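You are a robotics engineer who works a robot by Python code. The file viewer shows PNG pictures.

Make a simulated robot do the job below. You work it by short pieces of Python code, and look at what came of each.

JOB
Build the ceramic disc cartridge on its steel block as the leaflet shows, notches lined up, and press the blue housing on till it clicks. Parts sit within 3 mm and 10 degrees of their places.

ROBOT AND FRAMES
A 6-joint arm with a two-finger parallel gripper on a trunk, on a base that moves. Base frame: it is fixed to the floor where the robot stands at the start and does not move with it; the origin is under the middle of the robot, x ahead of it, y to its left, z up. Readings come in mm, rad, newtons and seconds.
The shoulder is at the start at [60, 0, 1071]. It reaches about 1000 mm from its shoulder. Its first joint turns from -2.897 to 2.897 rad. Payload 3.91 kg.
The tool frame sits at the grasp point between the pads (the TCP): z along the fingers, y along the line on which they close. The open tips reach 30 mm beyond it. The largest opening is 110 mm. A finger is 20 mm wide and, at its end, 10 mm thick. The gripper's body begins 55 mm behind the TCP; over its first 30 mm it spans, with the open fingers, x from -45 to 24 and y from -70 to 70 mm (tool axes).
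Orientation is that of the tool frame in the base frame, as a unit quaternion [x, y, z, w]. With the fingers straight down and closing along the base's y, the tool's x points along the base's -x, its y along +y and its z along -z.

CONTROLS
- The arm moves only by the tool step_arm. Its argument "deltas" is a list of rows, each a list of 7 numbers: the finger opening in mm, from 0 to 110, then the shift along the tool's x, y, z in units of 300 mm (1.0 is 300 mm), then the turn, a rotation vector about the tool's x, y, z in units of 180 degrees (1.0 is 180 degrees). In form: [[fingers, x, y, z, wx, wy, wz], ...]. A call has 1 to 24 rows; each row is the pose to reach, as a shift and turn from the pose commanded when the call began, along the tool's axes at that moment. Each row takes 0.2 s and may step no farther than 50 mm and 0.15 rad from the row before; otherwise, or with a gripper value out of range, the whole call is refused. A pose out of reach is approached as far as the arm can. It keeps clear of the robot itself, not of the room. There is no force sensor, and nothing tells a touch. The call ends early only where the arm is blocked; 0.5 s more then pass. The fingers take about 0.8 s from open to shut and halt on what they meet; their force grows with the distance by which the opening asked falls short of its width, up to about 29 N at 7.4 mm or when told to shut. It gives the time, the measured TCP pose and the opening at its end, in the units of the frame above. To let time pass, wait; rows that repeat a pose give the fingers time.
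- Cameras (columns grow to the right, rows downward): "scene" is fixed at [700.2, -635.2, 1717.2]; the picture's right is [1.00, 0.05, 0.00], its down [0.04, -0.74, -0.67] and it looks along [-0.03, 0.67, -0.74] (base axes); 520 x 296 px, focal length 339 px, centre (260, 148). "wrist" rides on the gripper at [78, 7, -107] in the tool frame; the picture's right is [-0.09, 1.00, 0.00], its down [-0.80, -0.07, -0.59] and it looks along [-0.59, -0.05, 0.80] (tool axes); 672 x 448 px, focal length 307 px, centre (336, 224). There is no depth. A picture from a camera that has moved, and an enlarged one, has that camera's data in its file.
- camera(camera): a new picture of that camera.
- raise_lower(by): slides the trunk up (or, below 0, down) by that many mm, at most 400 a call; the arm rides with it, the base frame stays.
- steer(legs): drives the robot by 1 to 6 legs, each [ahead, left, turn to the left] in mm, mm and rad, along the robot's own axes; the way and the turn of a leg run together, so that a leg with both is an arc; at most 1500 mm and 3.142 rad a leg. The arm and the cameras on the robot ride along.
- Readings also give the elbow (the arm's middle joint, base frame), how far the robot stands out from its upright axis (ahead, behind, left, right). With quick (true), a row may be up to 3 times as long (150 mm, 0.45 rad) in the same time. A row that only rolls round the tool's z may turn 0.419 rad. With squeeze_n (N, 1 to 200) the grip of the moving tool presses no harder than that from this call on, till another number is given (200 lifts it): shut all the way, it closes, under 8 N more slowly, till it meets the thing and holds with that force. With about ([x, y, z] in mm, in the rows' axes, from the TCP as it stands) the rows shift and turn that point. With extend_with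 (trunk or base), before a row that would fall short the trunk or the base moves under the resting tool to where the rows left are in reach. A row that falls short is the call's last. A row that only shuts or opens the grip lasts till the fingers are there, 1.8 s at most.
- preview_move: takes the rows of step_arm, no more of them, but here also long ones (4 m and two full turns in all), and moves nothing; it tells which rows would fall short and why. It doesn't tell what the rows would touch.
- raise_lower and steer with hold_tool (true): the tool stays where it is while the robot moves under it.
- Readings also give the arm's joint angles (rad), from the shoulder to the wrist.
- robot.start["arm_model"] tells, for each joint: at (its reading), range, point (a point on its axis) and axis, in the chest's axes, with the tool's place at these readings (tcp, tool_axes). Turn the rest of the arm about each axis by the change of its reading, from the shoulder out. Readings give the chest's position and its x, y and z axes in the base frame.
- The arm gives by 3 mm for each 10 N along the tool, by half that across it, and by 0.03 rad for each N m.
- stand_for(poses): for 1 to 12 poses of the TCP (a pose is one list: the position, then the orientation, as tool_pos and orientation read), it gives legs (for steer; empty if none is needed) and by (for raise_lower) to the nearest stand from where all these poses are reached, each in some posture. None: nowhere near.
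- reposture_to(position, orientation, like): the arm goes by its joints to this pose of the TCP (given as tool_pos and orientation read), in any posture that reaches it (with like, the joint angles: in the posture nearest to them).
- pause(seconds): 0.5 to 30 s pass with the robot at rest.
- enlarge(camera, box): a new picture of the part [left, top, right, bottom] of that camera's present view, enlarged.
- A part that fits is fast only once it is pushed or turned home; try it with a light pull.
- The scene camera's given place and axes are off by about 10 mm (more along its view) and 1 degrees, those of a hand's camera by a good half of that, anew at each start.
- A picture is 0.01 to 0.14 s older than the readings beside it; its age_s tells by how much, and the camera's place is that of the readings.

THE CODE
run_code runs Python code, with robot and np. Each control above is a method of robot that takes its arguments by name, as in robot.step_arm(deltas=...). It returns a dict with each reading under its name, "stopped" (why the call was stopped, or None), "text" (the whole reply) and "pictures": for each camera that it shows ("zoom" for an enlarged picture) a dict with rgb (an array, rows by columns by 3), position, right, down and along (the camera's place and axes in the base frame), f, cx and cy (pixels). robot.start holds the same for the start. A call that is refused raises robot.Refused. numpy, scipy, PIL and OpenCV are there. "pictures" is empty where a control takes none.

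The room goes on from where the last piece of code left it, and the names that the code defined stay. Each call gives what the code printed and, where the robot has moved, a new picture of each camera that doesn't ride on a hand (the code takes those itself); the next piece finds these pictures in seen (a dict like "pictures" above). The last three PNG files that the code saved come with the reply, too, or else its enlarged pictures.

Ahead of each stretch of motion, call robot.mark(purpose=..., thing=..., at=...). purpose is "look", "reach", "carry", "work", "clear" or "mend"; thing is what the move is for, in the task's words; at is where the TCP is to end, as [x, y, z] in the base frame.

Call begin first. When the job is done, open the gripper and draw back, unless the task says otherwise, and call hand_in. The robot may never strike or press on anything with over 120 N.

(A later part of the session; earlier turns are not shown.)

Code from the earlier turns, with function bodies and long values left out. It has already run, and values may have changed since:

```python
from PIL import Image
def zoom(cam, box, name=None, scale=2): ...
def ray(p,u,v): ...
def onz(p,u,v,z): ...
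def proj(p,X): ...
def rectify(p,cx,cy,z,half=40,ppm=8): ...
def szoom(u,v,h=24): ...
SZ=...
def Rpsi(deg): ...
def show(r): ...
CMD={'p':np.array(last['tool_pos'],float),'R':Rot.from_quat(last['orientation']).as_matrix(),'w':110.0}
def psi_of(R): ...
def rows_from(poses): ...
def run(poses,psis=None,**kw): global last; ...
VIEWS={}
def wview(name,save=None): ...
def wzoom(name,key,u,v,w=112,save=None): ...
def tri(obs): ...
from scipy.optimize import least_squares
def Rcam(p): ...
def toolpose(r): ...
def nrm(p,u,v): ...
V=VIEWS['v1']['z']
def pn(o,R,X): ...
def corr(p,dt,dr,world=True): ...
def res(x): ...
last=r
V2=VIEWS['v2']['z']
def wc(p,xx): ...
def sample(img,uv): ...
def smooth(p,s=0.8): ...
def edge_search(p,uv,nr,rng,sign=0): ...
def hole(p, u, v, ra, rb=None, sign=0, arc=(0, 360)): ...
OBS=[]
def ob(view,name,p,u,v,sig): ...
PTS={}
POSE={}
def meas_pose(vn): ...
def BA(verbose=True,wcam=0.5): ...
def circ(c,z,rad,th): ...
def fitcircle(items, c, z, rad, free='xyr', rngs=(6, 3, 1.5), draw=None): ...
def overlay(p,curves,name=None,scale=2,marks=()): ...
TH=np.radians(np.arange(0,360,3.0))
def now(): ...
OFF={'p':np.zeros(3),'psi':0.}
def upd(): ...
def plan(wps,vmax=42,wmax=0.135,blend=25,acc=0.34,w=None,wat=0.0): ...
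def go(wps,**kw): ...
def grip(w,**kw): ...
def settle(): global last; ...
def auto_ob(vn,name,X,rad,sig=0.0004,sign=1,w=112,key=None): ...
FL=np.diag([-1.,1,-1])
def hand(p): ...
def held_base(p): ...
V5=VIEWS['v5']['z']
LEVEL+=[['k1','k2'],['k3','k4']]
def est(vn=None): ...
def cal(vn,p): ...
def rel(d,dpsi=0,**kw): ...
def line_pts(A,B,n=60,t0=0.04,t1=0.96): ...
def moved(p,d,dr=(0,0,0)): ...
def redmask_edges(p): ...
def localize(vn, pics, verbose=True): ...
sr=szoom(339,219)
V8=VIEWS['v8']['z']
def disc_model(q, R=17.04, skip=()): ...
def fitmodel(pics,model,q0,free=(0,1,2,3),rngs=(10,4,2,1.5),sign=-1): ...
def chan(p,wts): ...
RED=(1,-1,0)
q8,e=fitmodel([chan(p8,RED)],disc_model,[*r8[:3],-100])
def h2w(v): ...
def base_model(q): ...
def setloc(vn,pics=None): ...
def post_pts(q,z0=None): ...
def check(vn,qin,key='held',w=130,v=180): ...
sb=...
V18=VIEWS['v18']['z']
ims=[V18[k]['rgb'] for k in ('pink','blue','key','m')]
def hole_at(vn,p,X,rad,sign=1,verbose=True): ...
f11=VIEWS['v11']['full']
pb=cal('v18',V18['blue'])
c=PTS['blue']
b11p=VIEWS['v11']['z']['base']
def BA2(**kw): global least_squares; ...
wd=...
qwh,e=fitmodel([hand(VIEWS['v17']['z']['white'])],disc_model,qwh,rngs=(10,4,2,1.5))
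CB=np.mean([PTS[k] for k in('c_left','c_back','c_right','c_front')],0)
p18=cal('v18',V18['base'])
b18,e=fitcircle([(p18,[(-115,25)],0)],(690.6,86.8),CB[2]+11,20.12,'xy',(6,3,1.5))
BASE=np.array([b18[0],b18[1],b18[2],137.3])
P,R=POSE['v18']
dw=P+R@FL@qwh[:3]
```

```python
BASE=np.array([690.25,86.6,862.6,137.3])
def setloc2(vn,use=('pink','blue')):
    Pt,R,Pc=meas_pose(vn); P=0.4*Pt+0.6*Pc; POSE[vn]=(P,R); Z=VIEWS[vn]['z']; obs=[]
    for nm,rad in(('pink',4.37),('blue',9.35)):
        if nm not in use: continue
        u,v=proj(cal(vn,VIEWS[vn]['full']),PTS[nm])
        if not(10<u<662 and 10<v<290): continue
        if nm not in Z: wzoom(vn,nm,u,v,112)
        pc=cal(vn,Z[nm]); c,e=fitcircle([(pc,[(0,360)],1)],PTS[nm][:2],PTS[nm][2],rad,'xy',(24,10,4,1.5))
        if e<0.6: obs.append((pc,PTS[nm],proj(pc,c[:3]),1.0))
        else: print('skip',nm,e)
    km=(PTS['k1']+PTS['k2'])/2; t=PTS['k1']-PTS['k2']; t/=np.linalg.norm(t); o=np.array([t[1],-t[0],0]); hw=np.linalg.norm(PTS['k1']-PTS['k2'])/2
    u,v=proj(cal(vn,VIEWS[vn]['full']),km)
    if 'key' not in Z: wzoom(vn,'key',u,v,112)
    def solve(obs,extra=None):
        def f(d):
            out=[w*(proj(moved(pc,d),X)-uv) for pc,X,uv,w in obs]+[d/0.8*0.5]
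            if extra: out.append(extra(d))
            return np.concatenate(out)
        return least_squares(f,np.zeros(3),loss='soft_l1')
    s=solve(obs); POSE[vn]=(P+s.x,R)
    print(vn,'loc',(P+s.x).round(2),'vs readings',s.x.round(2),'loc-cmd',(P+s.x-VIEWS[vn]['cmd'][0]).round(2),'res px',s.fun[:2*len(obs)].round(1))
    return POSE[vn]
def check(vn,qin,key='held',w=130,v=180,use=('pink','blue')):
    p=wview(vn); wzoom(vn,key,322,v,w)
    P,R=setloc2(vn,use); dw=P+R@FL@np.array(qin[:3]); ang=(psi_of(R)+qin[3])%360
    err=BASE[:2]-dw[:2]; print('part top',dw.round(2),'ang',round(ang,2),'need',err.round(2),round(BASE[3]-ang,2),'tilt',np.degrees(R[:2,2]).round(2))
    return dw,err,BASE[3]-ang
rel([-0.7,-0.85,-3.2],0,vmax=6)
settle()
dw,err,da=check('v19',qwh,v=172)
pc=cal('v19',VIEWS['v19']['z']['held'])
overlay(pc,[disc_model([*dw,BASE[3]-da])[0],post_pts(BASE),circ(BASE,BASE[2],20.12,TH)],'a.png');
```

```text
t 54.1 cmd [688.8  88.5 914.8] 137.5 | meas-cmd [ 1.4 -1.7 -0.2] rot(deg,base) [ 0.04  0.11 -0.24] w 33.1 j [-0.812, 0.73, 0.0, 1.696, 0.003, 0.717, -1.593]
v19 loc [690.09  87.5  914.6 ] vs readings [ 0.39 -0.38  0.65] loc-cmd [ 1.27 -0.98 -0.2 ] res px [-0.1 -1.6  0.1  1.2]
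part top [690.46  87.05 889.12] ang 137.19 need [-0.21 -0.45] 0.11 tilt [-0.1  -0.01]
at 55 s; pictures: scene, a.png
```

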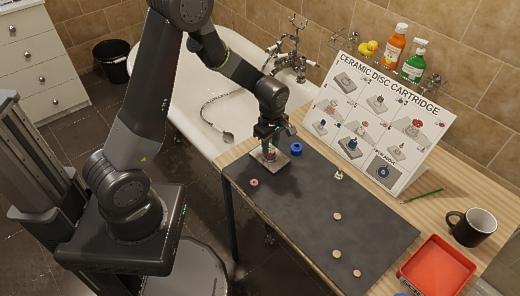

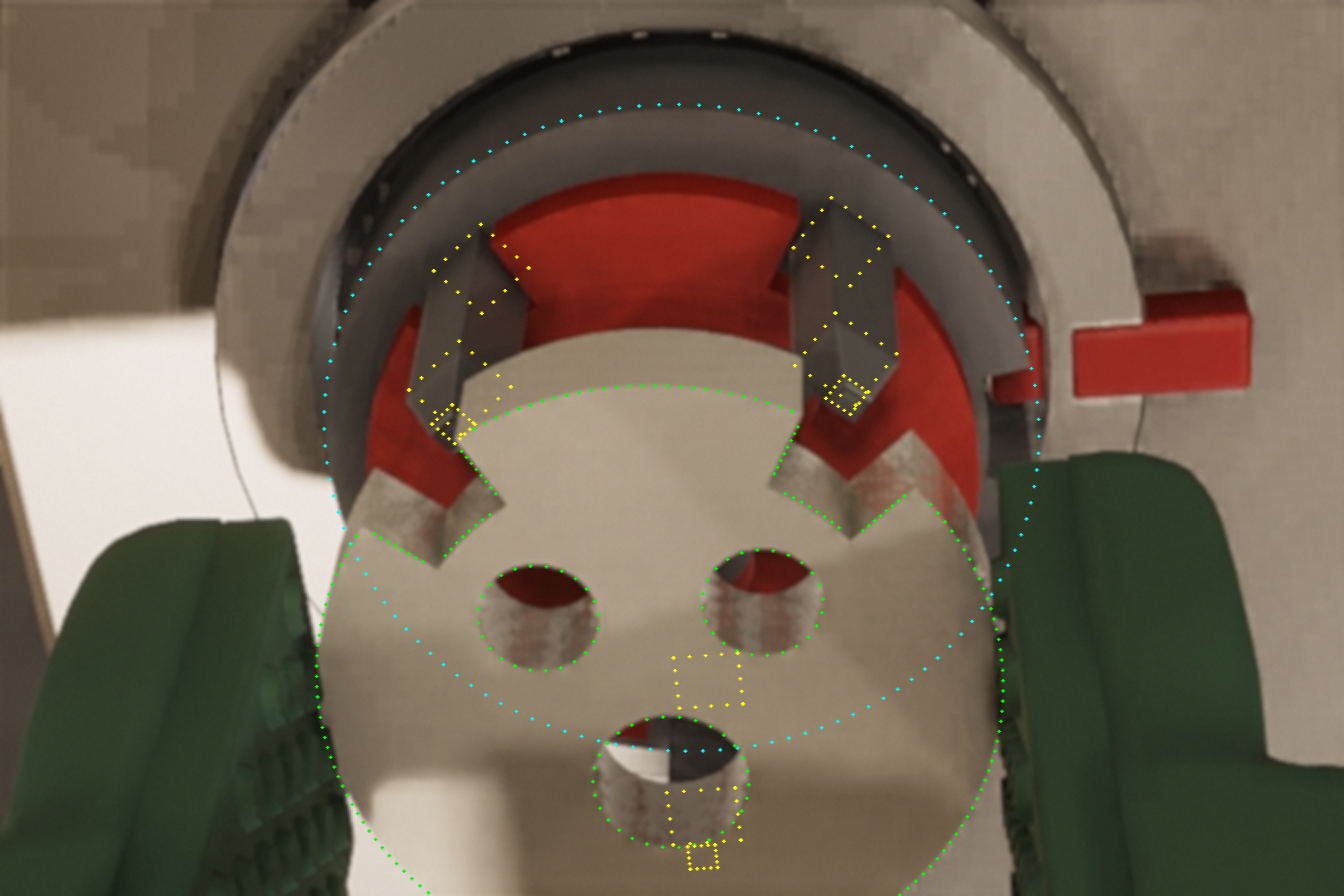

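```python
rel([-0.35,-0.3,-8],0.1,vmax=4.5)
settle()
dw,err,da=check('v20',qwh,v=180)
qq,e=fitmodel([hand(VIEWS['v20']['z']['held'])],disc_model,qwh,free=(0,1,3),rngs=(5,2,1.5),sign=0); print('in hand now',qq,e)
pc=cal('v20',VIEWS['v20']['z']['held'])
overlay(pc,[disc_model([*dw,BASE[3]-da])[0],post_pts(BASE),circ(BASE,BASE[2],20.12,TH)],'a.png');
```

```text
t 55.6 cmd [688.5  88.2 906.8] 137.6 | meas-cmd [ 0.1 -2.4  0.6] rot(deg,base) [ 0.04  0.11 -0.34] w 33.1 j [-0.81, 0.744, 0.0, 1.705, 0.003, 0.693, -1.595]
skip pink 0.68
skip blue 0.73
v20 loc [689.5   86.07 907.75] vs readings [0. 0. 0.] loc-cmd [ 1.02 -2.12  0.95] res px []
part top [689.82  85.61 882.27] ang 137.21 need [0.43 0.99] 0.09 tilt [-0.2  -0.03]
in hand now [-6.400e-01  2.000e-02 -2.548e+01 -2.100e-01] 0.49
at 56 s; pictures: scene, a.png
```

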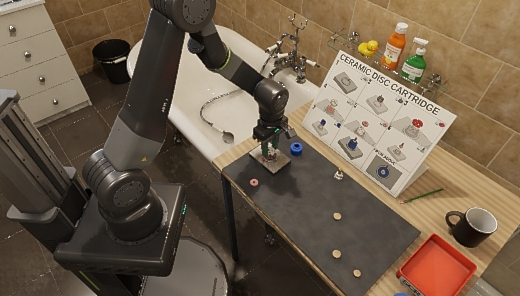

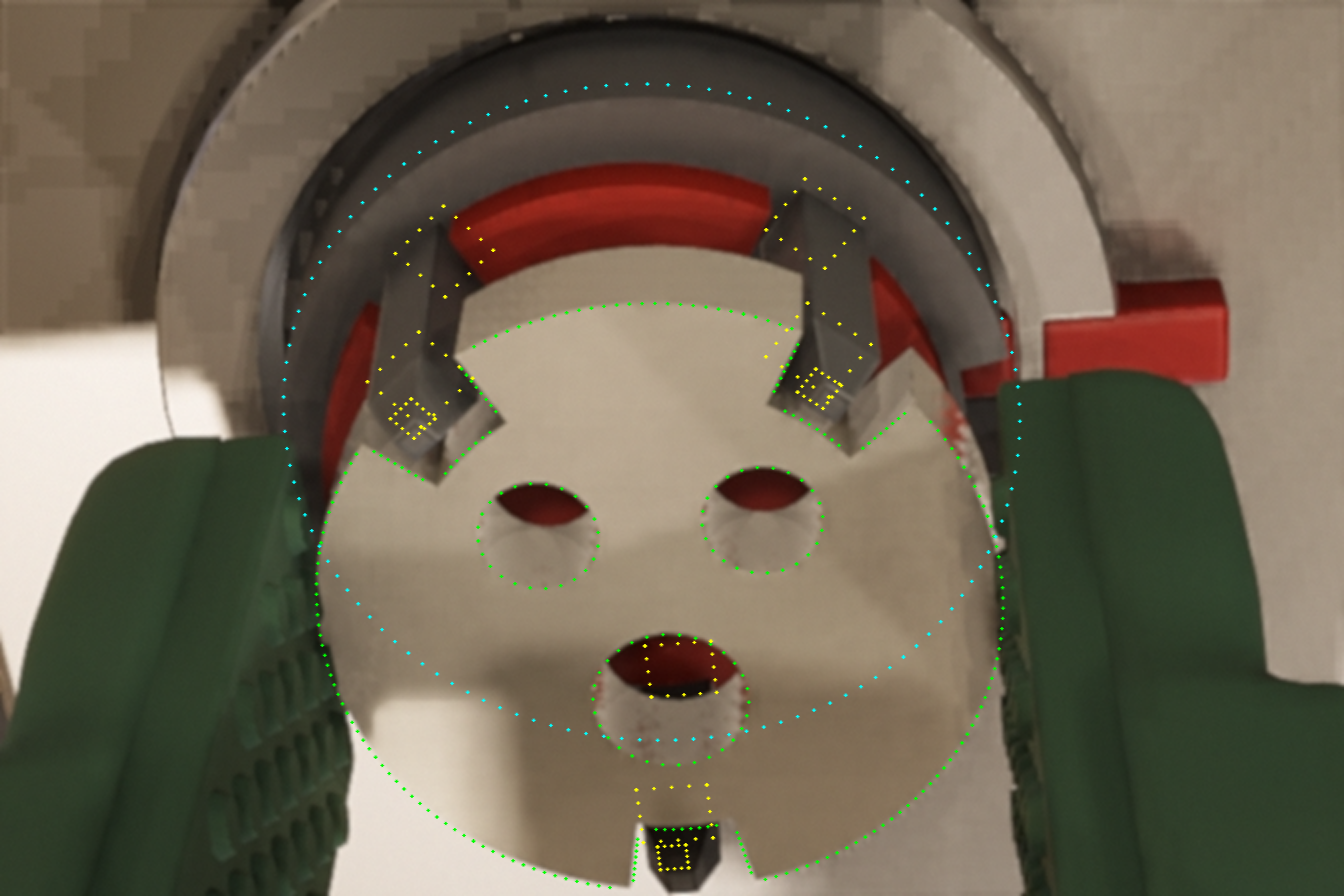

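```python
def setloc2(vn,use=('pink','blue')):
    Pt,R,Pc=meas_pose(vn); P=0.4*Pt+0.6*Pc; POSE[vn]=(P,R); Z=VIEWS[vn]['z']; obs=[]
    for nm,rad in(('pink',4.37),('blue',9.35)):
        if nm not in use: continue
        u,v=proj(cal(vn,VIEWS[vn]['full']),PTS[nm])
        if not(10<u<662 and 10<v<290): continue
        if nm not in Z: wzoom(vn,nm,u,v,112)
        pc=cal(vn,Z[nm]); c,e=fitcircle([(pc,[(0,360)],1)],PTS[nm][:2],PTS[nm][2],rad,'xy',(24,10))
        c,e=fitcircle([(pc,[(0,360)],1)],c[:2],PTS[nm][2],rad,'xyr',(4,1.5))
        if e<0.6: obs.append((pc,PTS[nm],proj(pc,c[:3]),1.0))
        else: print('skip',nm,e)
    def f(d): return np.concatenate([w*(proj(moved(pc,d),X)-uv) for pc,X,uv,w in obs]+[d/0.8*0.5])
    s=least_squares(f,np.zeros(3)); POSE[vn]=(P+s.x,R)
    print(vn,'loc',(P+s.x).round(2),'vs readings',s.x.round(2),'loc-cmd',(P+s.x-VIEWS[vn]['cmd'][0]).round(2),'res px',s.fun[:2*len(obs)].round(1))
    return POSE[vn]
P,R=setloc2('v20'); dw=P+R@FL@qwh[:3]; print(dw.round(2))
need=BASE[:2]-dw[:2]; dz=(865.6+6+0.2)-dw[2]; print(need,dz)
if np.abs(need).max()<1.5 and -11<dz<-8:
    rel([need[0]*0.7,need[1]*0.7,dz],0,vmax=5.5)
    settle()
    dw,err,da=check('v21',qwh,v=185)
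    pc=cal('v21',VIEWS['v21']['z']['held'])
    overlay(pc,[disc_model([*dw,BASE[3]-da])[0],post_pts(BASE),circ(BASE,BASE[2],20.12,TH)],'a.png');
```

```text
v20 loc [689.23  85.52 906.86] vs readings [-0.27 -0.54 -0.89] loc-cmd [ 0.75 -2.66  0.06] res px [-0.2 -1.7  0.2  1.5]
[689.55  85.07 881.38]
[0.70280936 1.5331025 ] -9.58143544735583
at 56 s; pictures: none, as the robot has not moved
```

```python
pc=cal('v20',VIEWS['v20']['z']['held'])
b20,e=fitcircle([(pc,[(-115,25)],0)],BASE[:2],862.6,20.12,'xy',(10,4,1.5)); print(b20,e,'need',(b20[:2]-dw[:2]).round(2))
overlay(pc,[disc_model([*dw,137.2])[0],post_pts([*b20[:3],137.3]),circ(b20,862.6,20.12,TH),circ(CB,855.8,21.3,TH)],'a.png');
```

```text
[689.72  86.29 862.6   20.12] 0.21 need [0.17 1.22]
at 56 s; pictures: a.png
```

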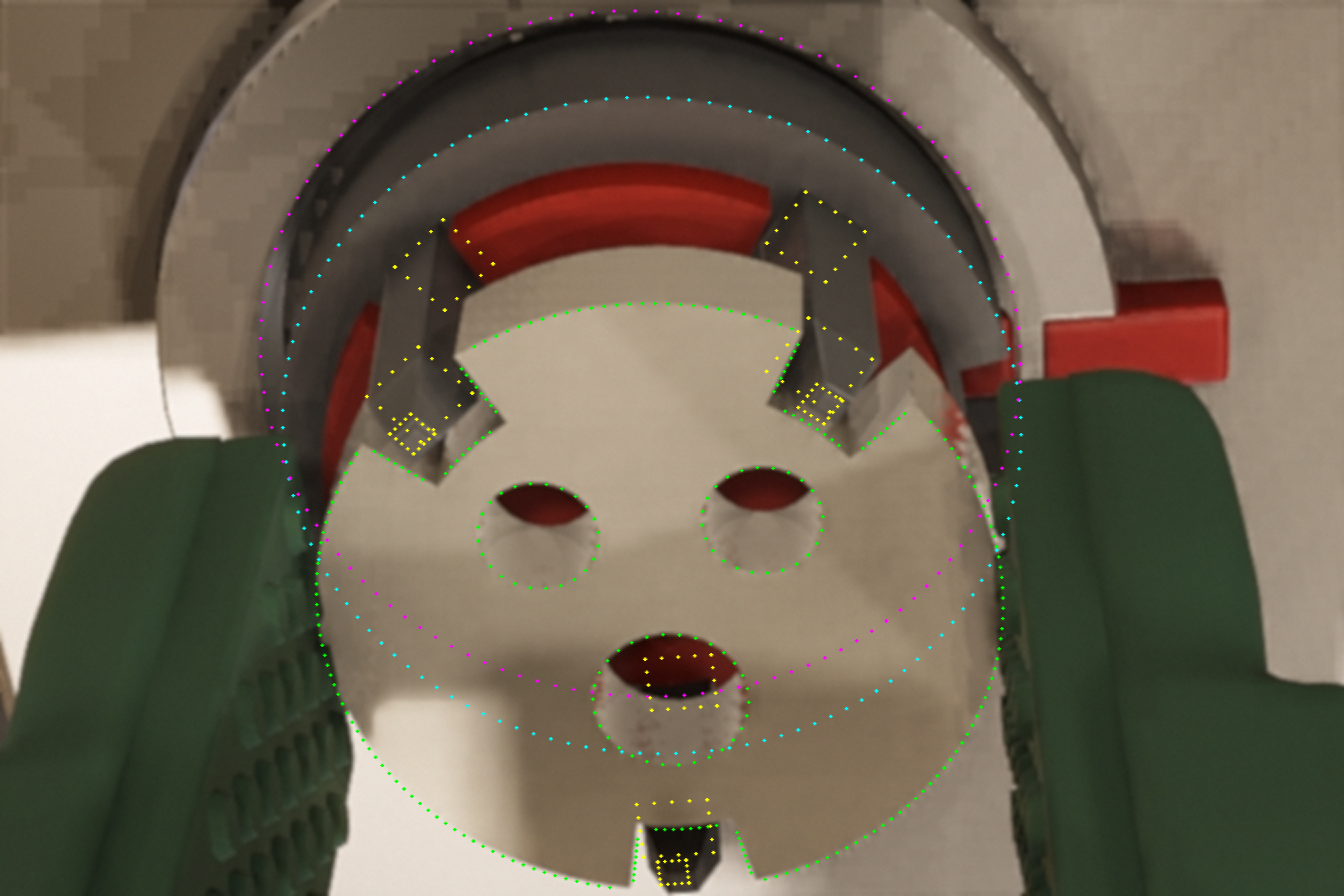

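```python
here=CMD['p']+OFF['p']; a_=CMD['psi']+OFF['psi']
go([(here+np.array([0.9,1.2,-2.5]),a_),(here+np.array([0.9,1.2,-9.4]),a_)],vmax=4.5,blend=2)
settle()
dw,err,da=check('v21',qwh,v=185)
pc=cal('v21',VIEWS['v21']['z']['held'])
b21,e=fitcircle([(pc,[(-105,20)],0)],BASE[:2],862.6,20.12,'xy',(14,4,1.5)); print(b21,e)
overlay(pc,[disc_model([*dw,BASE[3]-da])[0],post_pts([*b21[:3],137.3]),circ(b21,862.6,20.12,TH),circ(CB,855.8,21.3,TH)],'a.png');
```

```text
t 57.6 cmd [689.4  89.4 897.4] 137.6 | meas-cmd [ 0.8 -1.8  0.3] rot(deg,base) [-0.07  0.15 -0.34] w 33.1 j [-0.813, 0.764, 0.0, 1.702, 0.003, 0.677, -1.592]
v21 loc [689.75  88.17 898.08] vs readings [-0.6   0.1   1.05] loc-cmd [ 0.37 -1.21  0.68] res px [-0.2 -2.4  0.2  2.2]
part top [690.12  87.66 872.6 ] ang 137.19 need [ 0.13 -1.06] 0.11 tilt [-0.09 -0.14]
[689.91  87.31 862.6   20.12] 0.22
at 58 s; pictures: scene, a.png
```

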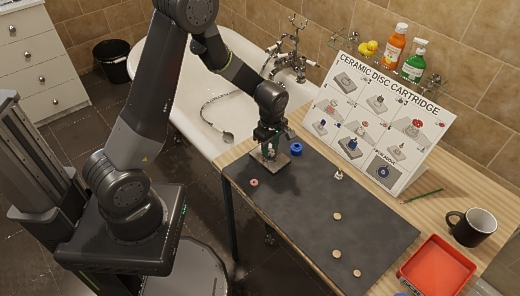

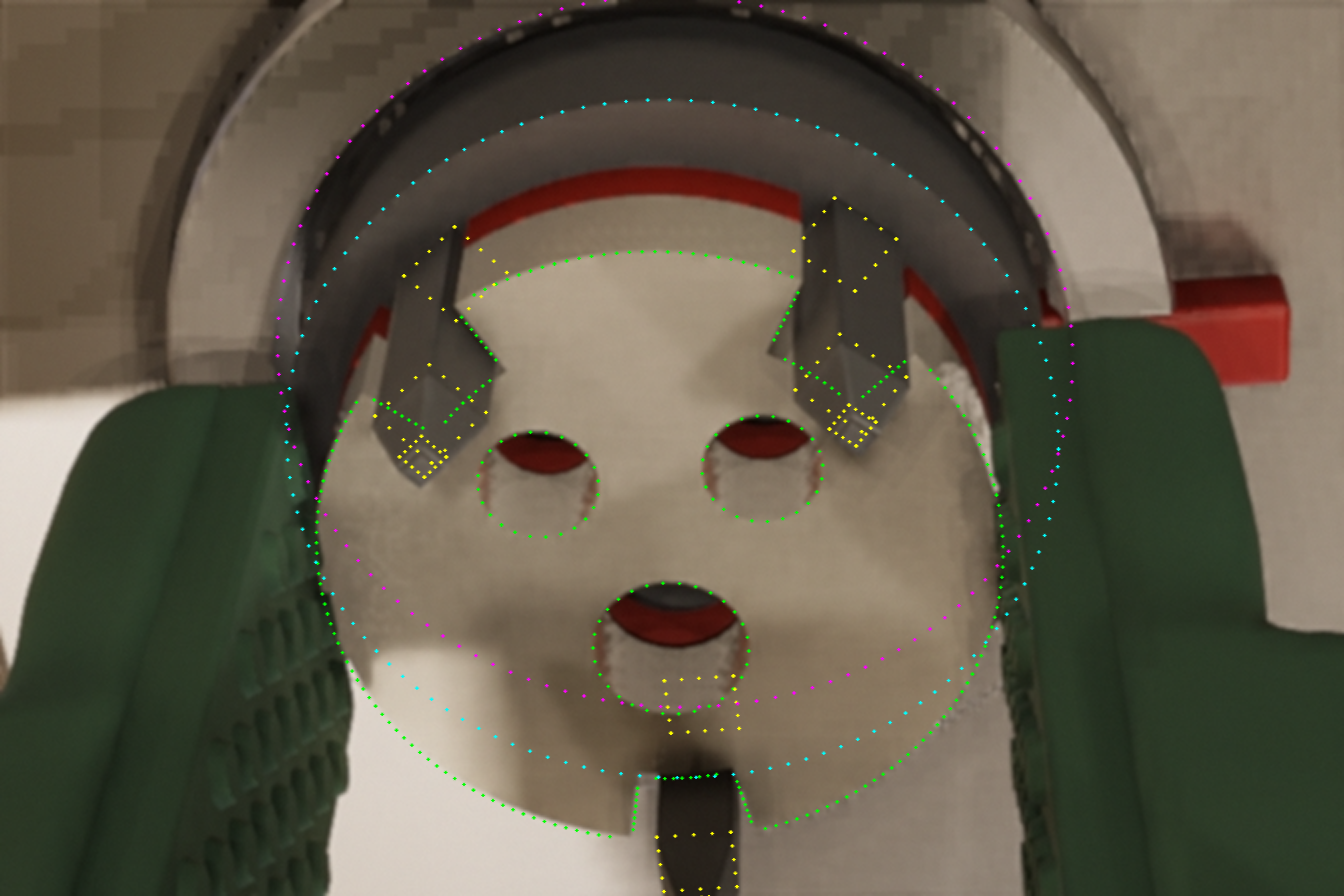

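```python
pp=[cal('v18',V18['pink']),cal('v1',V['pink']),cal('v21',VIEWS['v21']['z']['pink'])]
pk=PTS['pink']
print('far silhouette',fitcircle([(pp[0],[(110,270)],-1),(pp[1],[(-120,60)],-1)],pk[:2],pk[2]-0.7,13,'r',(6,3,1.5)))
print('bottom',fitcircle([(chan(pp[0],(1,-1,0)),[(-40,60)],-1)],pk[:2],831.8,13,'z',(8,3,1.5)))
overlay(pp[0],[circ(pk,pk[2],12.2,TH),circ(pk,pk[2]-0.8,13,TH),circ(pk,831.8,13,TH)],'a.png')
sp=szoom(254,183); print(fitcircle([(cal('S',sp),[(0,360)],1)],pk[:2],pk[2],4.37,'xy',(3,1.5,1)), pk)
```

```text
far silhouette (array([644.63, -13.71, 837.3 ,  12.74]), 0.18)
bottom (array([644.63, -13.71, 833.3 ,  13.  ]), 0.4)
(array([644.58, -13.67, 838.  ,   4.37]), 0.1) [644.62545982 -13.70805933 837.99559806]
at 58 s; pictures: a.png
```

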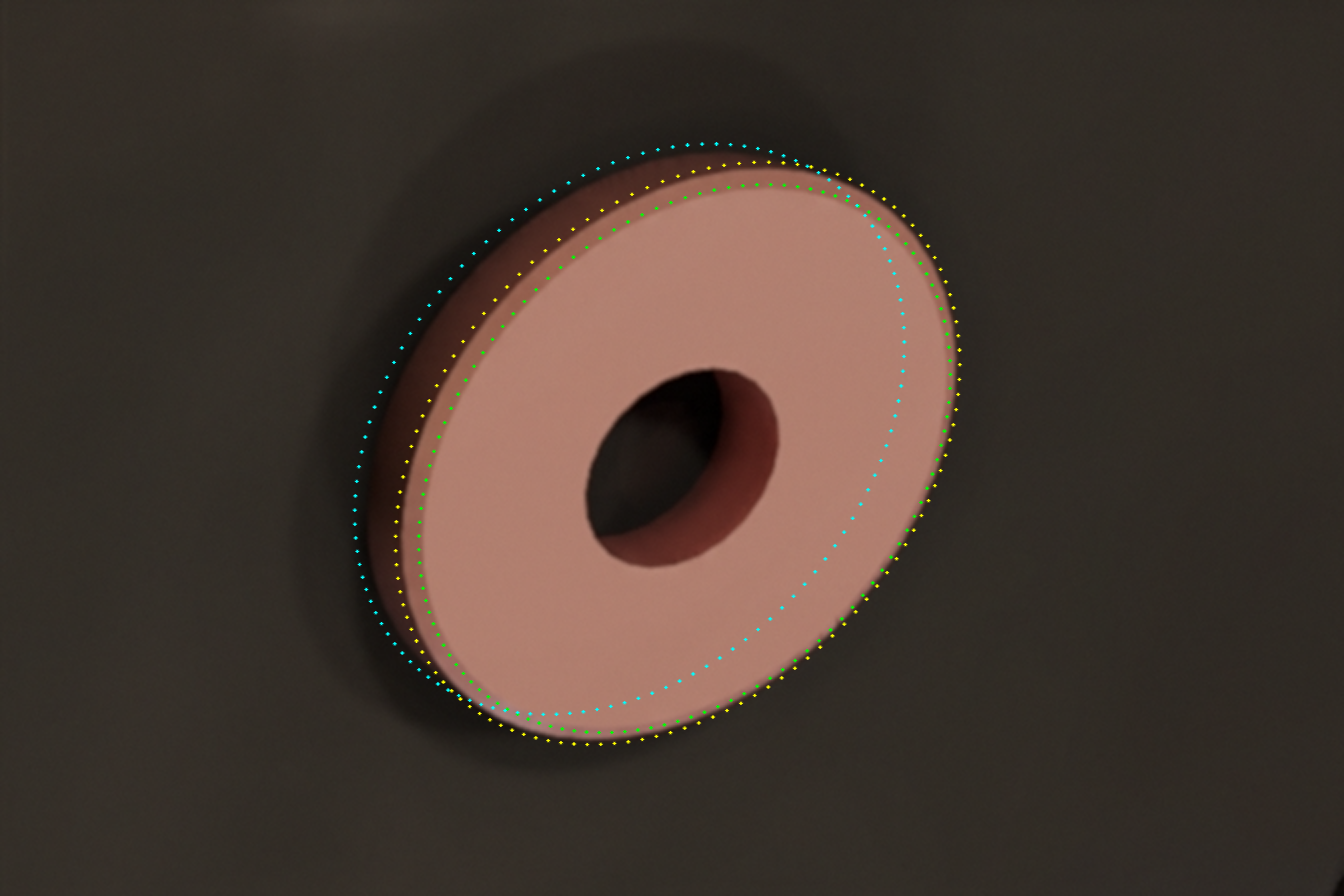

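```python
robot.mark(purpose="clear", thing="white ceramic disc", at=[689.8,88,898])
grip(44)
OFF['p']=np.array([0.6,-1.8,0.3]); OFF['psi']=-0.3
robot.mark(purpose="reach", thing="pink ceramic disc", at=[642.4,-11.7,864])
if last['width']>41:
    here=CMD['p']+OFF['p']
    go([([here[0],here[1],938],137.3),([642.4,-11.7,930],137.3),([642.4,-11.7,872],137.3)],blend=[20,30],vmax=32)
    settle(); upd()
    p=wview('v22','b.png'); wzoom('v22','pink',322,178,112)
    ph=hand(VIEWS['v22']['z']['pink'])
    def pink_model(q):
        th=np.radians(np.arange(0,360,4.)); u=np.c_[np.cos(th),np.sin(th),0*th]; th2=np.radians(np.arange(-70,71,2.)); u2=np.c_[np.cos(th2),np.sin(th2),0*th2]
        c=np.array(q[:3]); return np.vstack([c+4.37*u,c+12.74*u2-[0,0,0.7],c+12.0*u]),np.vstack([-u,u2,u])
    P,R=est(); g=FL@R.T@(PTS['pink']-P)
    c,e=fitcircle([(ph,[(0,360)],1)],g[:2],g[2],4.37,'xy',(30,12,4,1.5)); print(g.round(2),c,e)
    qp,e=fitmodel([ph],pink_model,[*c[:3],0],free=(0,1,2),rngs=(3,2,1.5)); print('pink in hand frame',qp,e)
    overlay(ph,[pink_model(qp)[0]],'a.png')
    sb=szoom(270,156); Image.fromarray(sb['rgb']).resize((1040,592),Image.BICUBIC).save('c.png')
```

```text
t 59.2 cmd [689.4  89.4 897.4] 137.6 | meas-cmd [ 0.3 -1.8 -0.2] rot(deg,base) [-0.07  0.15 -0.34] w 44.3 j [-0.813, 0.766, 0.0, 1.702, 0.002, 0.675, -1.59]
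t 61.3 cmd [641.8  -9.9 871.7] 137.6 | meas-cmd [-0.3 -4.5  0.6] rot(deg,base) [-0.07  0.15 -0.31] w 44.3 j [-0.714, 0.724, 0.0, 1.991, 0.002, 0.429, -1.691]
est [642.14 -12.04 873.58] psi 137.3 tilt [-0.15 -0.16] tip [642.06 -12.12 843.58] OFF [ 0.34 -2.14  1.88] -0.3 w 44.3
[ -2.96  -0.59 -35.58] [ -2.35  -1.97 -35.58   4.37] 0.6
pink in hand frame [ -2.9   -1.81 -34.59   0.  ] 0.37
at 62 s; pictures: scene, b.png, a.png, c.png
```

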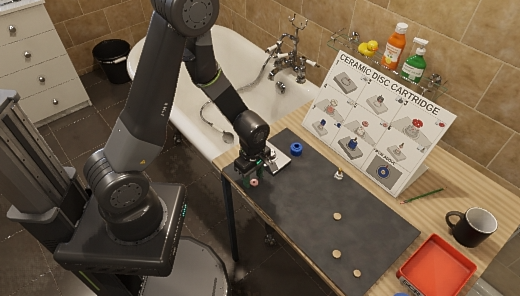

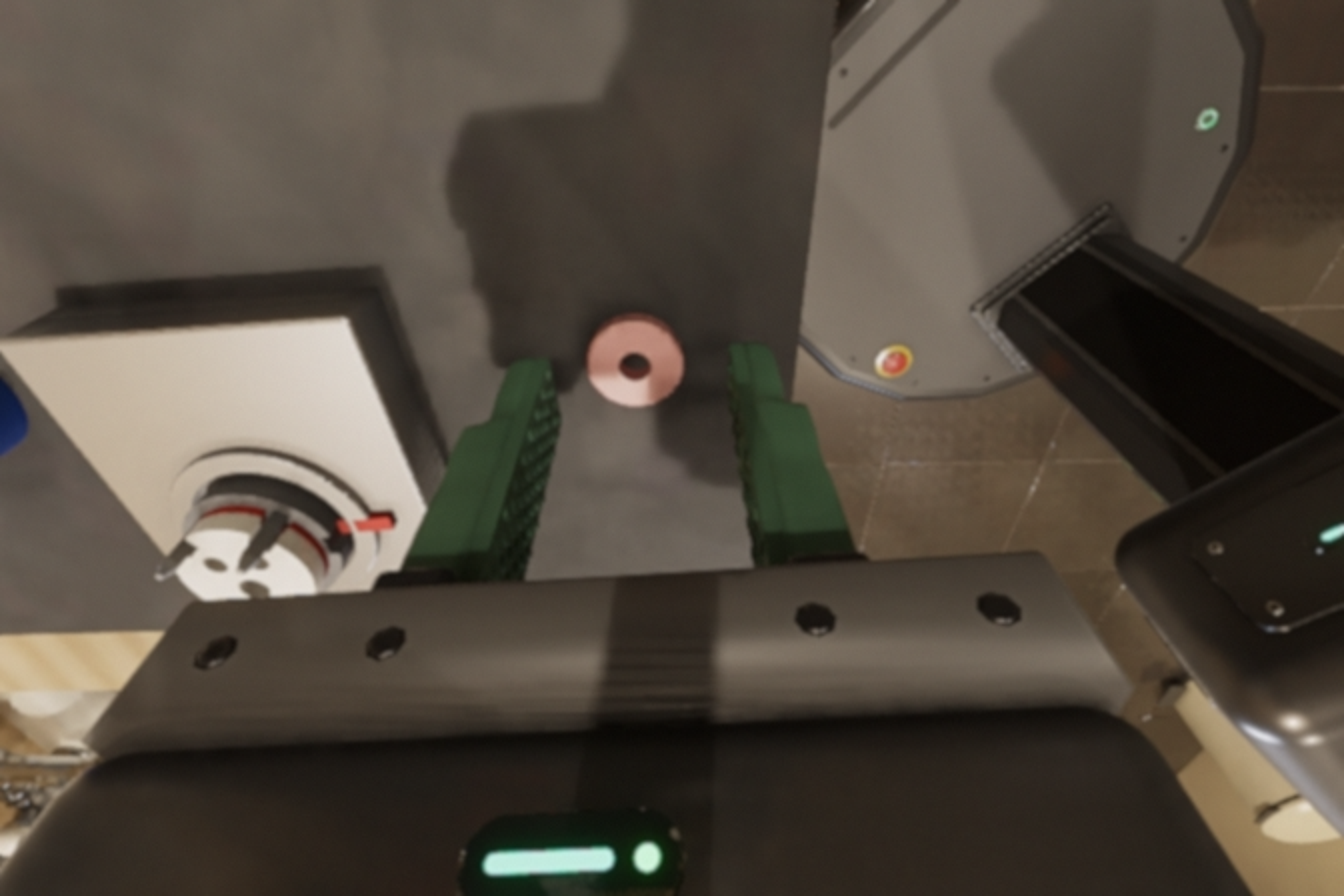

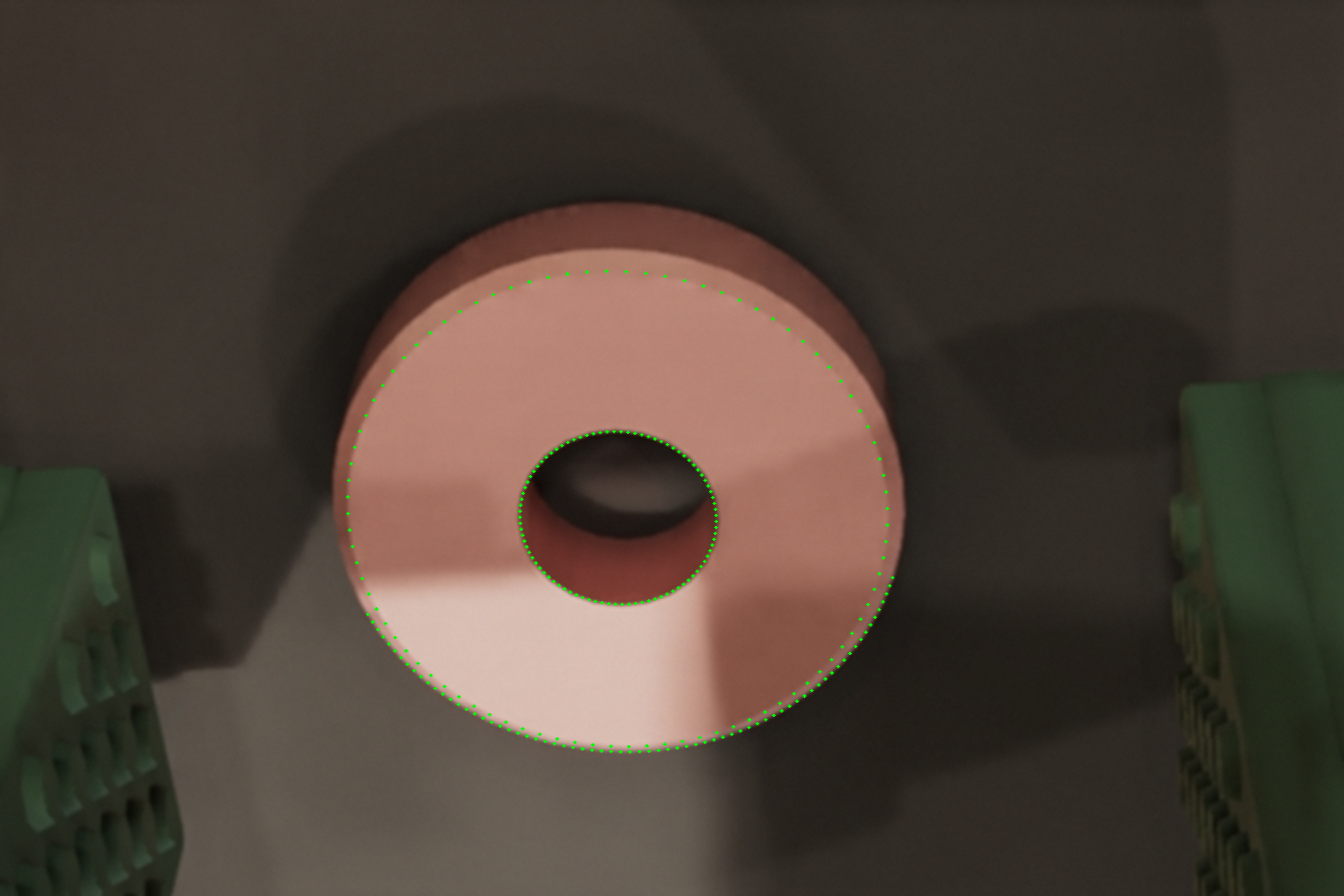

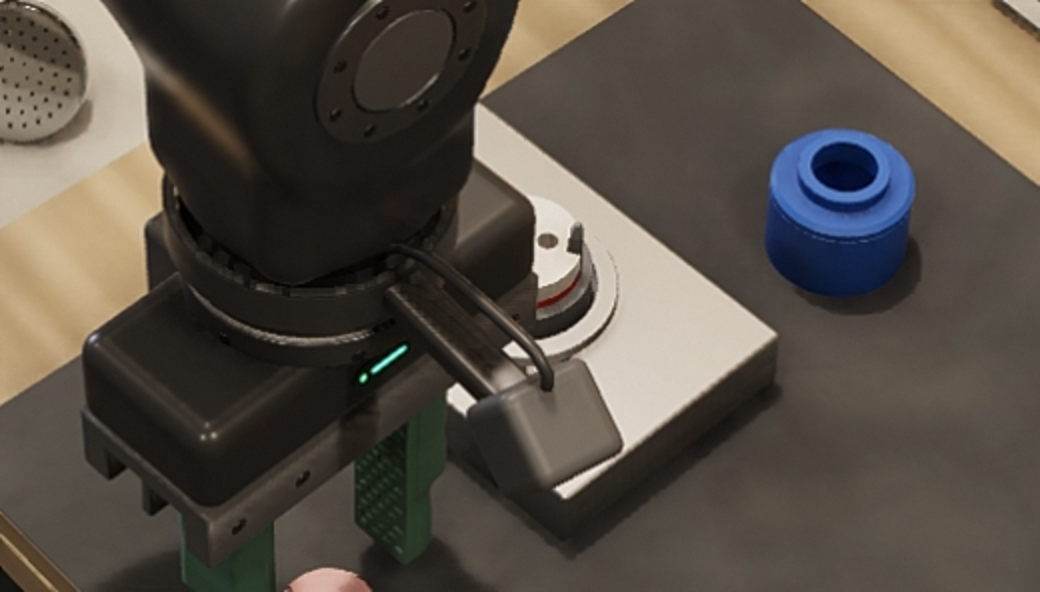

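```python
wzoom('v22','stack',135,262,112)
pc=cal('v22',VIEWS['v22']['z']['stack'])
overlay(pc,[circ(BASE,862.6,20.12,TH),circ(BASE,865.6,17.04,TH),circ(BASE,871.6,17.04,TH)],'b.png')
rel(h2w([0,-1.5,-8.8]),vmax=6)
settle(); upd()
p=wview('v23'); wzoom('v23','pink',322,190,112)
ph=hand(VIEWS['v23']['z']['pink'])
c,e=fitcircle([(ph,[(0,360)],1)],(-2.9,0),-25.8,4.37,'xy',(30,12,4,1.5))
qp,e=fitmodel([ph],pink_model,[*c[:3],0],free=(0,1,2),rngs=(3,2,1.5)); print('pink in hand frame',qp,e)
overlay(ph,[pink_model(qp)[0]],'a.png');
```

```text
t 63.0 cmd [642.8  -8.8 862.9] 137.6 | meas-cmd [ 0.6 -2.1  1.1] rot(deg,base) [-0.07  0.15 -0.31] w 44.3 j [-0.716, 0.752, 0.0, 1.988, 0.002, 0.405, -1.689]
est [642.25 -10.47 864.37] psi 137.33 tilt [-0.24 -0.06] tip [642.12 -10.5  834.37] OFF [-0.57 -1.68  1.47] -0.27 w 44.3
pink in hand frame [ -3.15  -0.24 -25.01   0.  ] 0.4
at 63 s; pictures: scene, b.png, a.png
```

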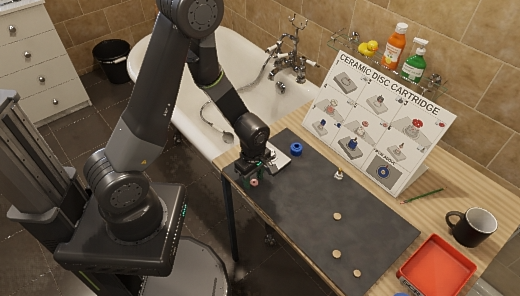

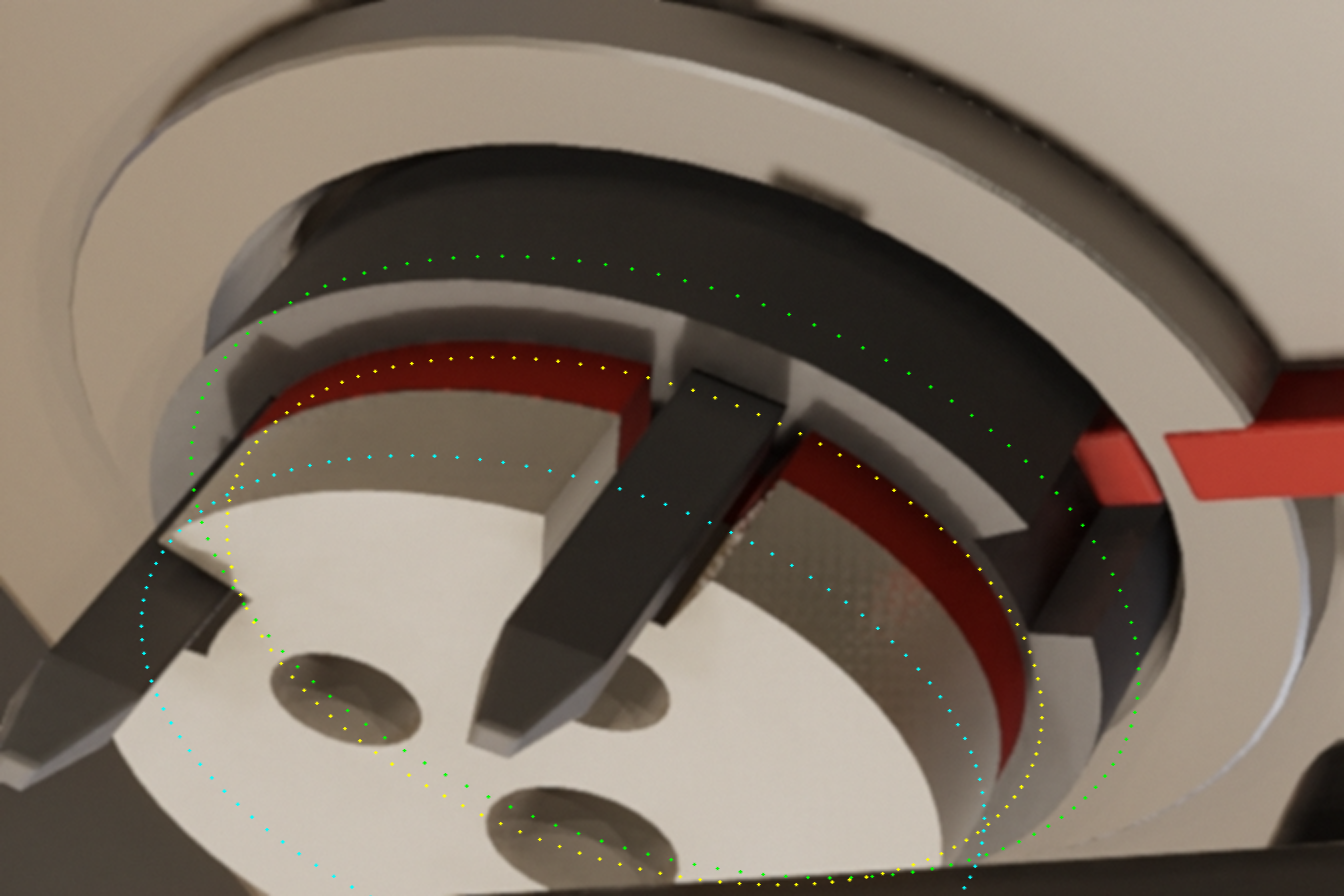

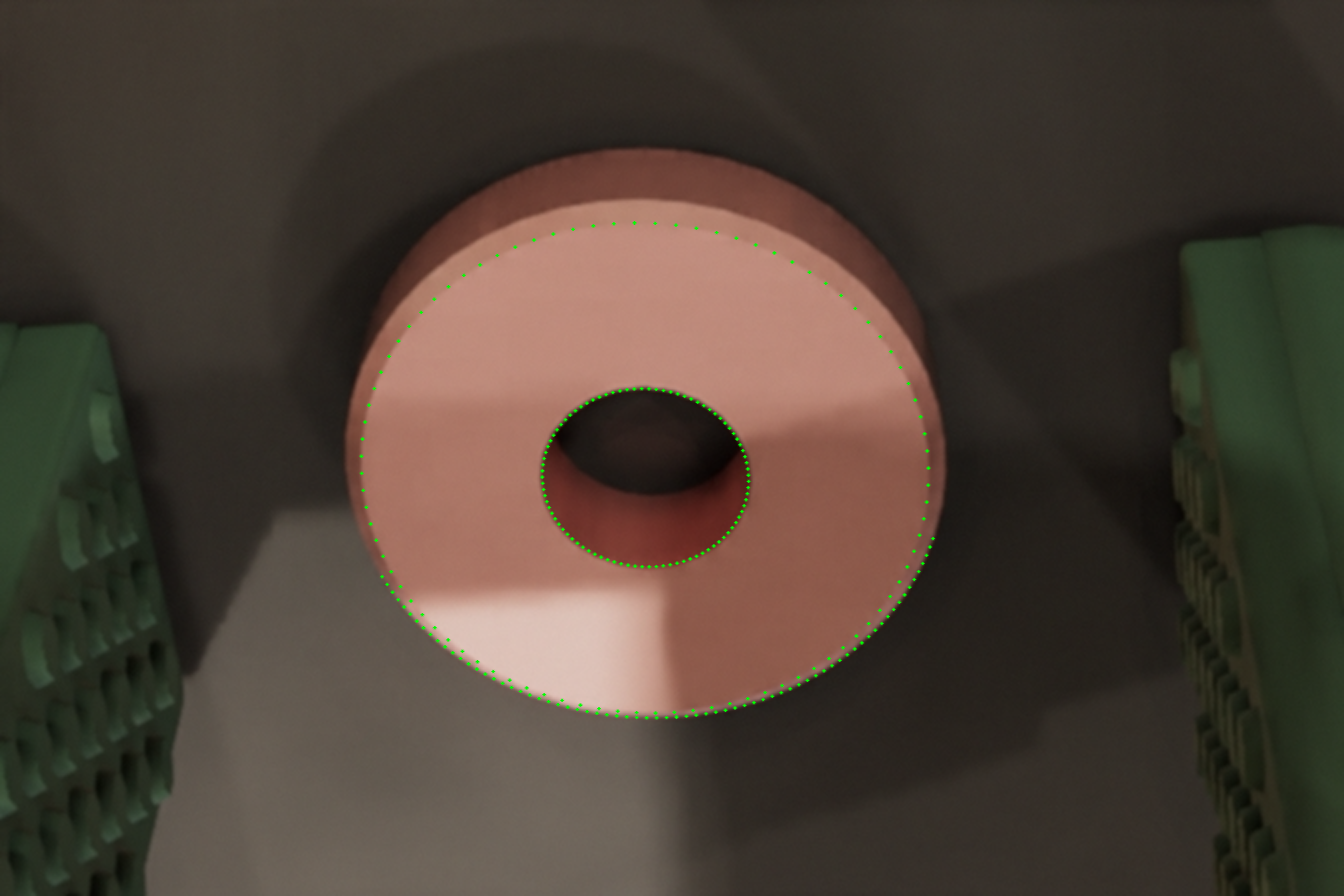

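```python
grip(0,squeeze_n=12)
settle(); upd()
p=wview('v24'); wzoom('v24','pink',322,190,112)
ph=hand(VIEWS['v24']['z']['pink'])
c,e=fitcircle([(ph,[(0,360)],1)],(-3.1,0),-25.3,4.37,'xy',(20,8,4,1.5))
qp,e=fitmodel([ph],pink_model,[*c[:3],0],free=(0,1,2),rngs=(3,2,1.5)); print('pink in hand frame',qp,e)
overlay(ph,[pink_model(qp)[0]],'b.png')
if 23<last['width']<26.5:
    BASE=np.array([690.0,87.0,862.6,137.3])
    tgt=np.r_[BASE[:2],0]-Rpsi(137.3)@FL@np.array([qp[0],qp[1],0])
    OFF['p']=np.array([0.7,-1.6,0.3]); OFF['psi']=-0.3
    here=CMD['p']+OFF['p']
    robot.mark(purpose="carry", thing="pink ceramic disc onto the white disc", at=[tgt[0],tgt[1],903])
    go([([here[0],here[1],932],137.3),([tgt[0],tgt[1],938],137.3),([tgt[0],tgt[1],917],137.3)],blend=[30,16],vmax=30)
    settle(); upd()
    dw,err,da=check('v25',qp,v=172,use=('blue',))
    pc=cal('v25',VIEWS['v25']['z']['held'])
    overlay(pc,[pink_model(dw)[0],post_pts(BASE),circ(BASE,BASE[2],20.12,TH),circ(CB,855.8,21.3,TH)],'a.png');
```

```text
t 65.2 cmd [642.8  -8.8 862.9] 137.6 | meas-cmd [ 0.7 -2.1  1.1] rot(deg,base) [ 0.    0.   -0.31] w 24.4 j [-0.716, 0.752, 0.0, 1.99, 0.002, 0.401, -1.688]
est [642.34 -10.45 864.34] psi 137.31 tilt [-0.15 -0.  ] tip [642.26 -10.45 834.34] OFF [-0.47 -1.66  1.44] -0.29 w 24.4
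pink in hand frame [ -3.62   0.06 -23.03   0.  ] 0.7
t 67.8 cmd [686.7  91.1 916.7] 137.6 | meas-cmd [-0.1 -2.1 -2. ] rot(deg,base) [ 0.    0.   -0.31] w 24.4 j [-0.822, 0.726, 0.0, 1.702, 0.002, 0.716, -1.581]
est [685.73  91.32 916.36] psi 137.33 tilt [-0.14 -0.17] tip [685.66  91.23 886.36] OFF [-0.95  0.22 -0.34] -0.27 w 24.4
v25 loc [686.04  90.76 916.01] vs readings [0.   0.37 0.24] loc-cmd [-0.64 -0.34 -0.69] res px [-0.  0.]
part top [688.61  88.19 892.98] ang 137.33 need [ 1.39 -1.19] -0.03 tilt [-0.14 -0.17]
at 68 s; pictures: scene, b.png, a.png
```

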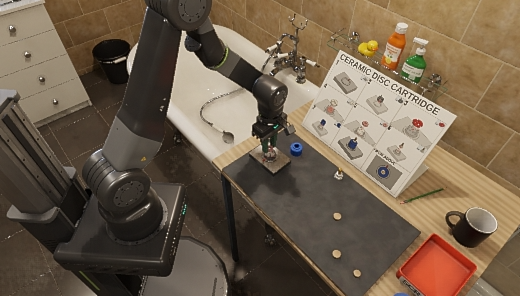

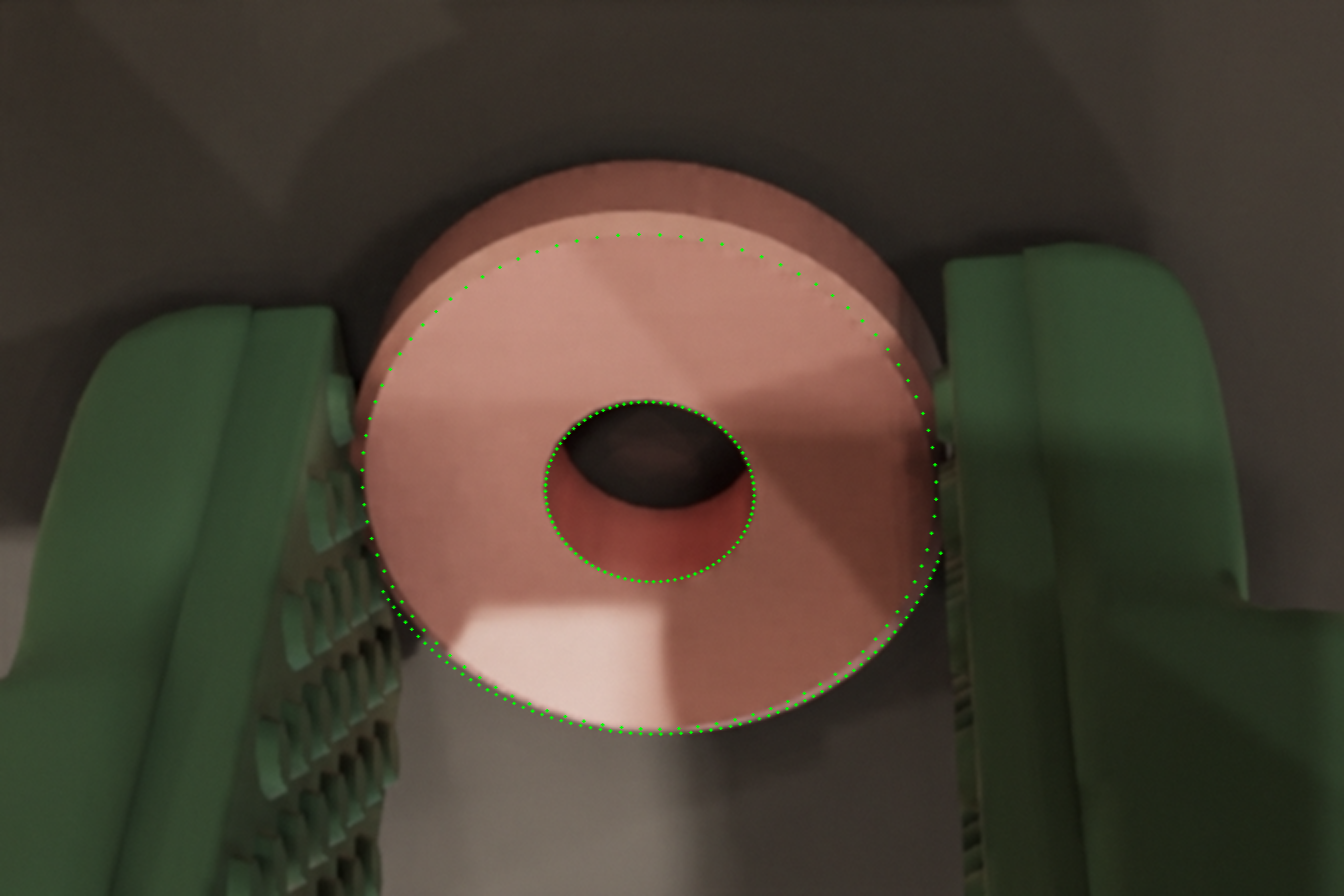

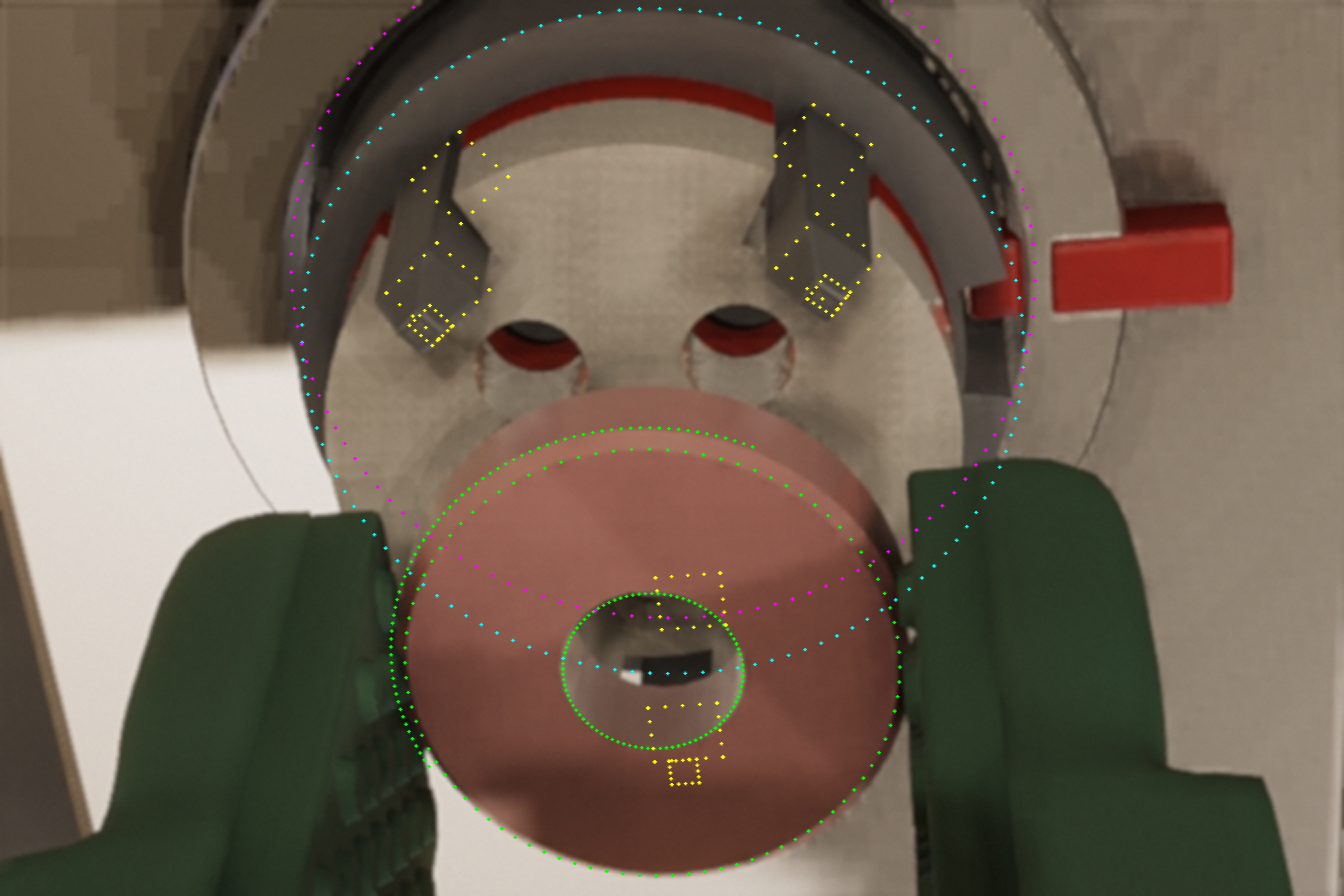

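```python
s25=szoom(270,150); ps=cal('S',s25)
for vn in('v22','v23','v24'):
    ph=hand(VIEWS[vn]['z']['pink']); z0={'v22':-34.6,'v23':-25.5,'v24':-25.5}[vn]
    h=fitcircle([(ph,[(0,360)],1)],(-2.8,0 if vn!='v22' else -1.8),z0,4.4,'xyr',(16,6,3,1.5))
    o=fitcircle([(ph,[(-50,50),(135,225)],-1)],h[0][:2],z0-0.75,12.75,'xr',(6,3,1.5))
    print(vn,h,o)
for vn in('v1','v18','v19','v20','v21'):
    pc=cal(vn,VIEWS[vn]['z']['pink']); h=fitcircle([(pc,[(0,360)],1)],PTS['pink'][:2],838.0,4.4,'xyr',(6,3,1.5))
    o=fitcircle([(pc,[(0,360)],-1)],h[0][:2],838-0.75,12.75,'xyr',(2.5,1.5)); print(vn,h,o)
P,R=POSE['v25']
ph=hand(VIEWS['v25']['z']['held'])
cs=[]
for z in(-23,-25.5):
    h,e=fitcircle([(ph,[(0,360)],0)],(-3,0),z,4.45,'xyr',(12,4,1.5)); print(h,e); w=P+R@FL@h[:3]; cs.append(circ(w,w[2]-0.75,12.75,TH))
im=overlay(ps,cs+[circ(BASE,871.6,17.04,TH)],None,8); u,v=proj(ps,[690,87,885])*8
Image.fromarray(im[int(v)-450:int(v)+450,int(u)-550:int(u)+550]).save('a.png')
```

```text
v22 (array([ -2.88,  -1.8 , -34.6 ,   4.42]), 0.18) (array([ -2.87,  -1.8 , -35.35,  12.71]), 0.12)
v23 (array([ -2.83,  -0.29, -25.5 ,   4.45]), 0.14) (array([ -2.83,  -0.29, -26.25,  12.75]), 0.14)
v24 (array([ -2.16,  -0.19, -25.5 ,   4.49]), 0.38) (array([ -2.15,  -0.19, -26.25,  12.92]), 0.63)
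v1 (array([644.64, -13.69, 838.  ,   4.41]), 0.09) (array([644.64, -13.7 , 837.25,  12.75]), 0.08)
v18 (array([644.62, -13.73, 838.  ,   4.42]), 0.15) (array([644.62, -13.73, 837.25,  12.74]), 0.17)
v19 (array([644.5 , -13.64, 838.  ,   4.42]), 0.15) (array([644.49, -13.65, 837.25,  12.74]), 0.16)
v20 (array([644.48, -13.65, 838.  ,   4.43]), 0.16) (array([644.47, -13.65, 837.25,  12.76]), 0.16)
v21 (array([644.42, -13.62, 838.  ,   4.44]), 0.16) (array([644.42, -13.63, 837.25,  12.77]), 0.21)
[ -3.63   0.05 -23.     4.45] 0.34
[ -2.14  -0.19 -25.5    4.53] 0.35
at 68 s; pictures: a.png
```

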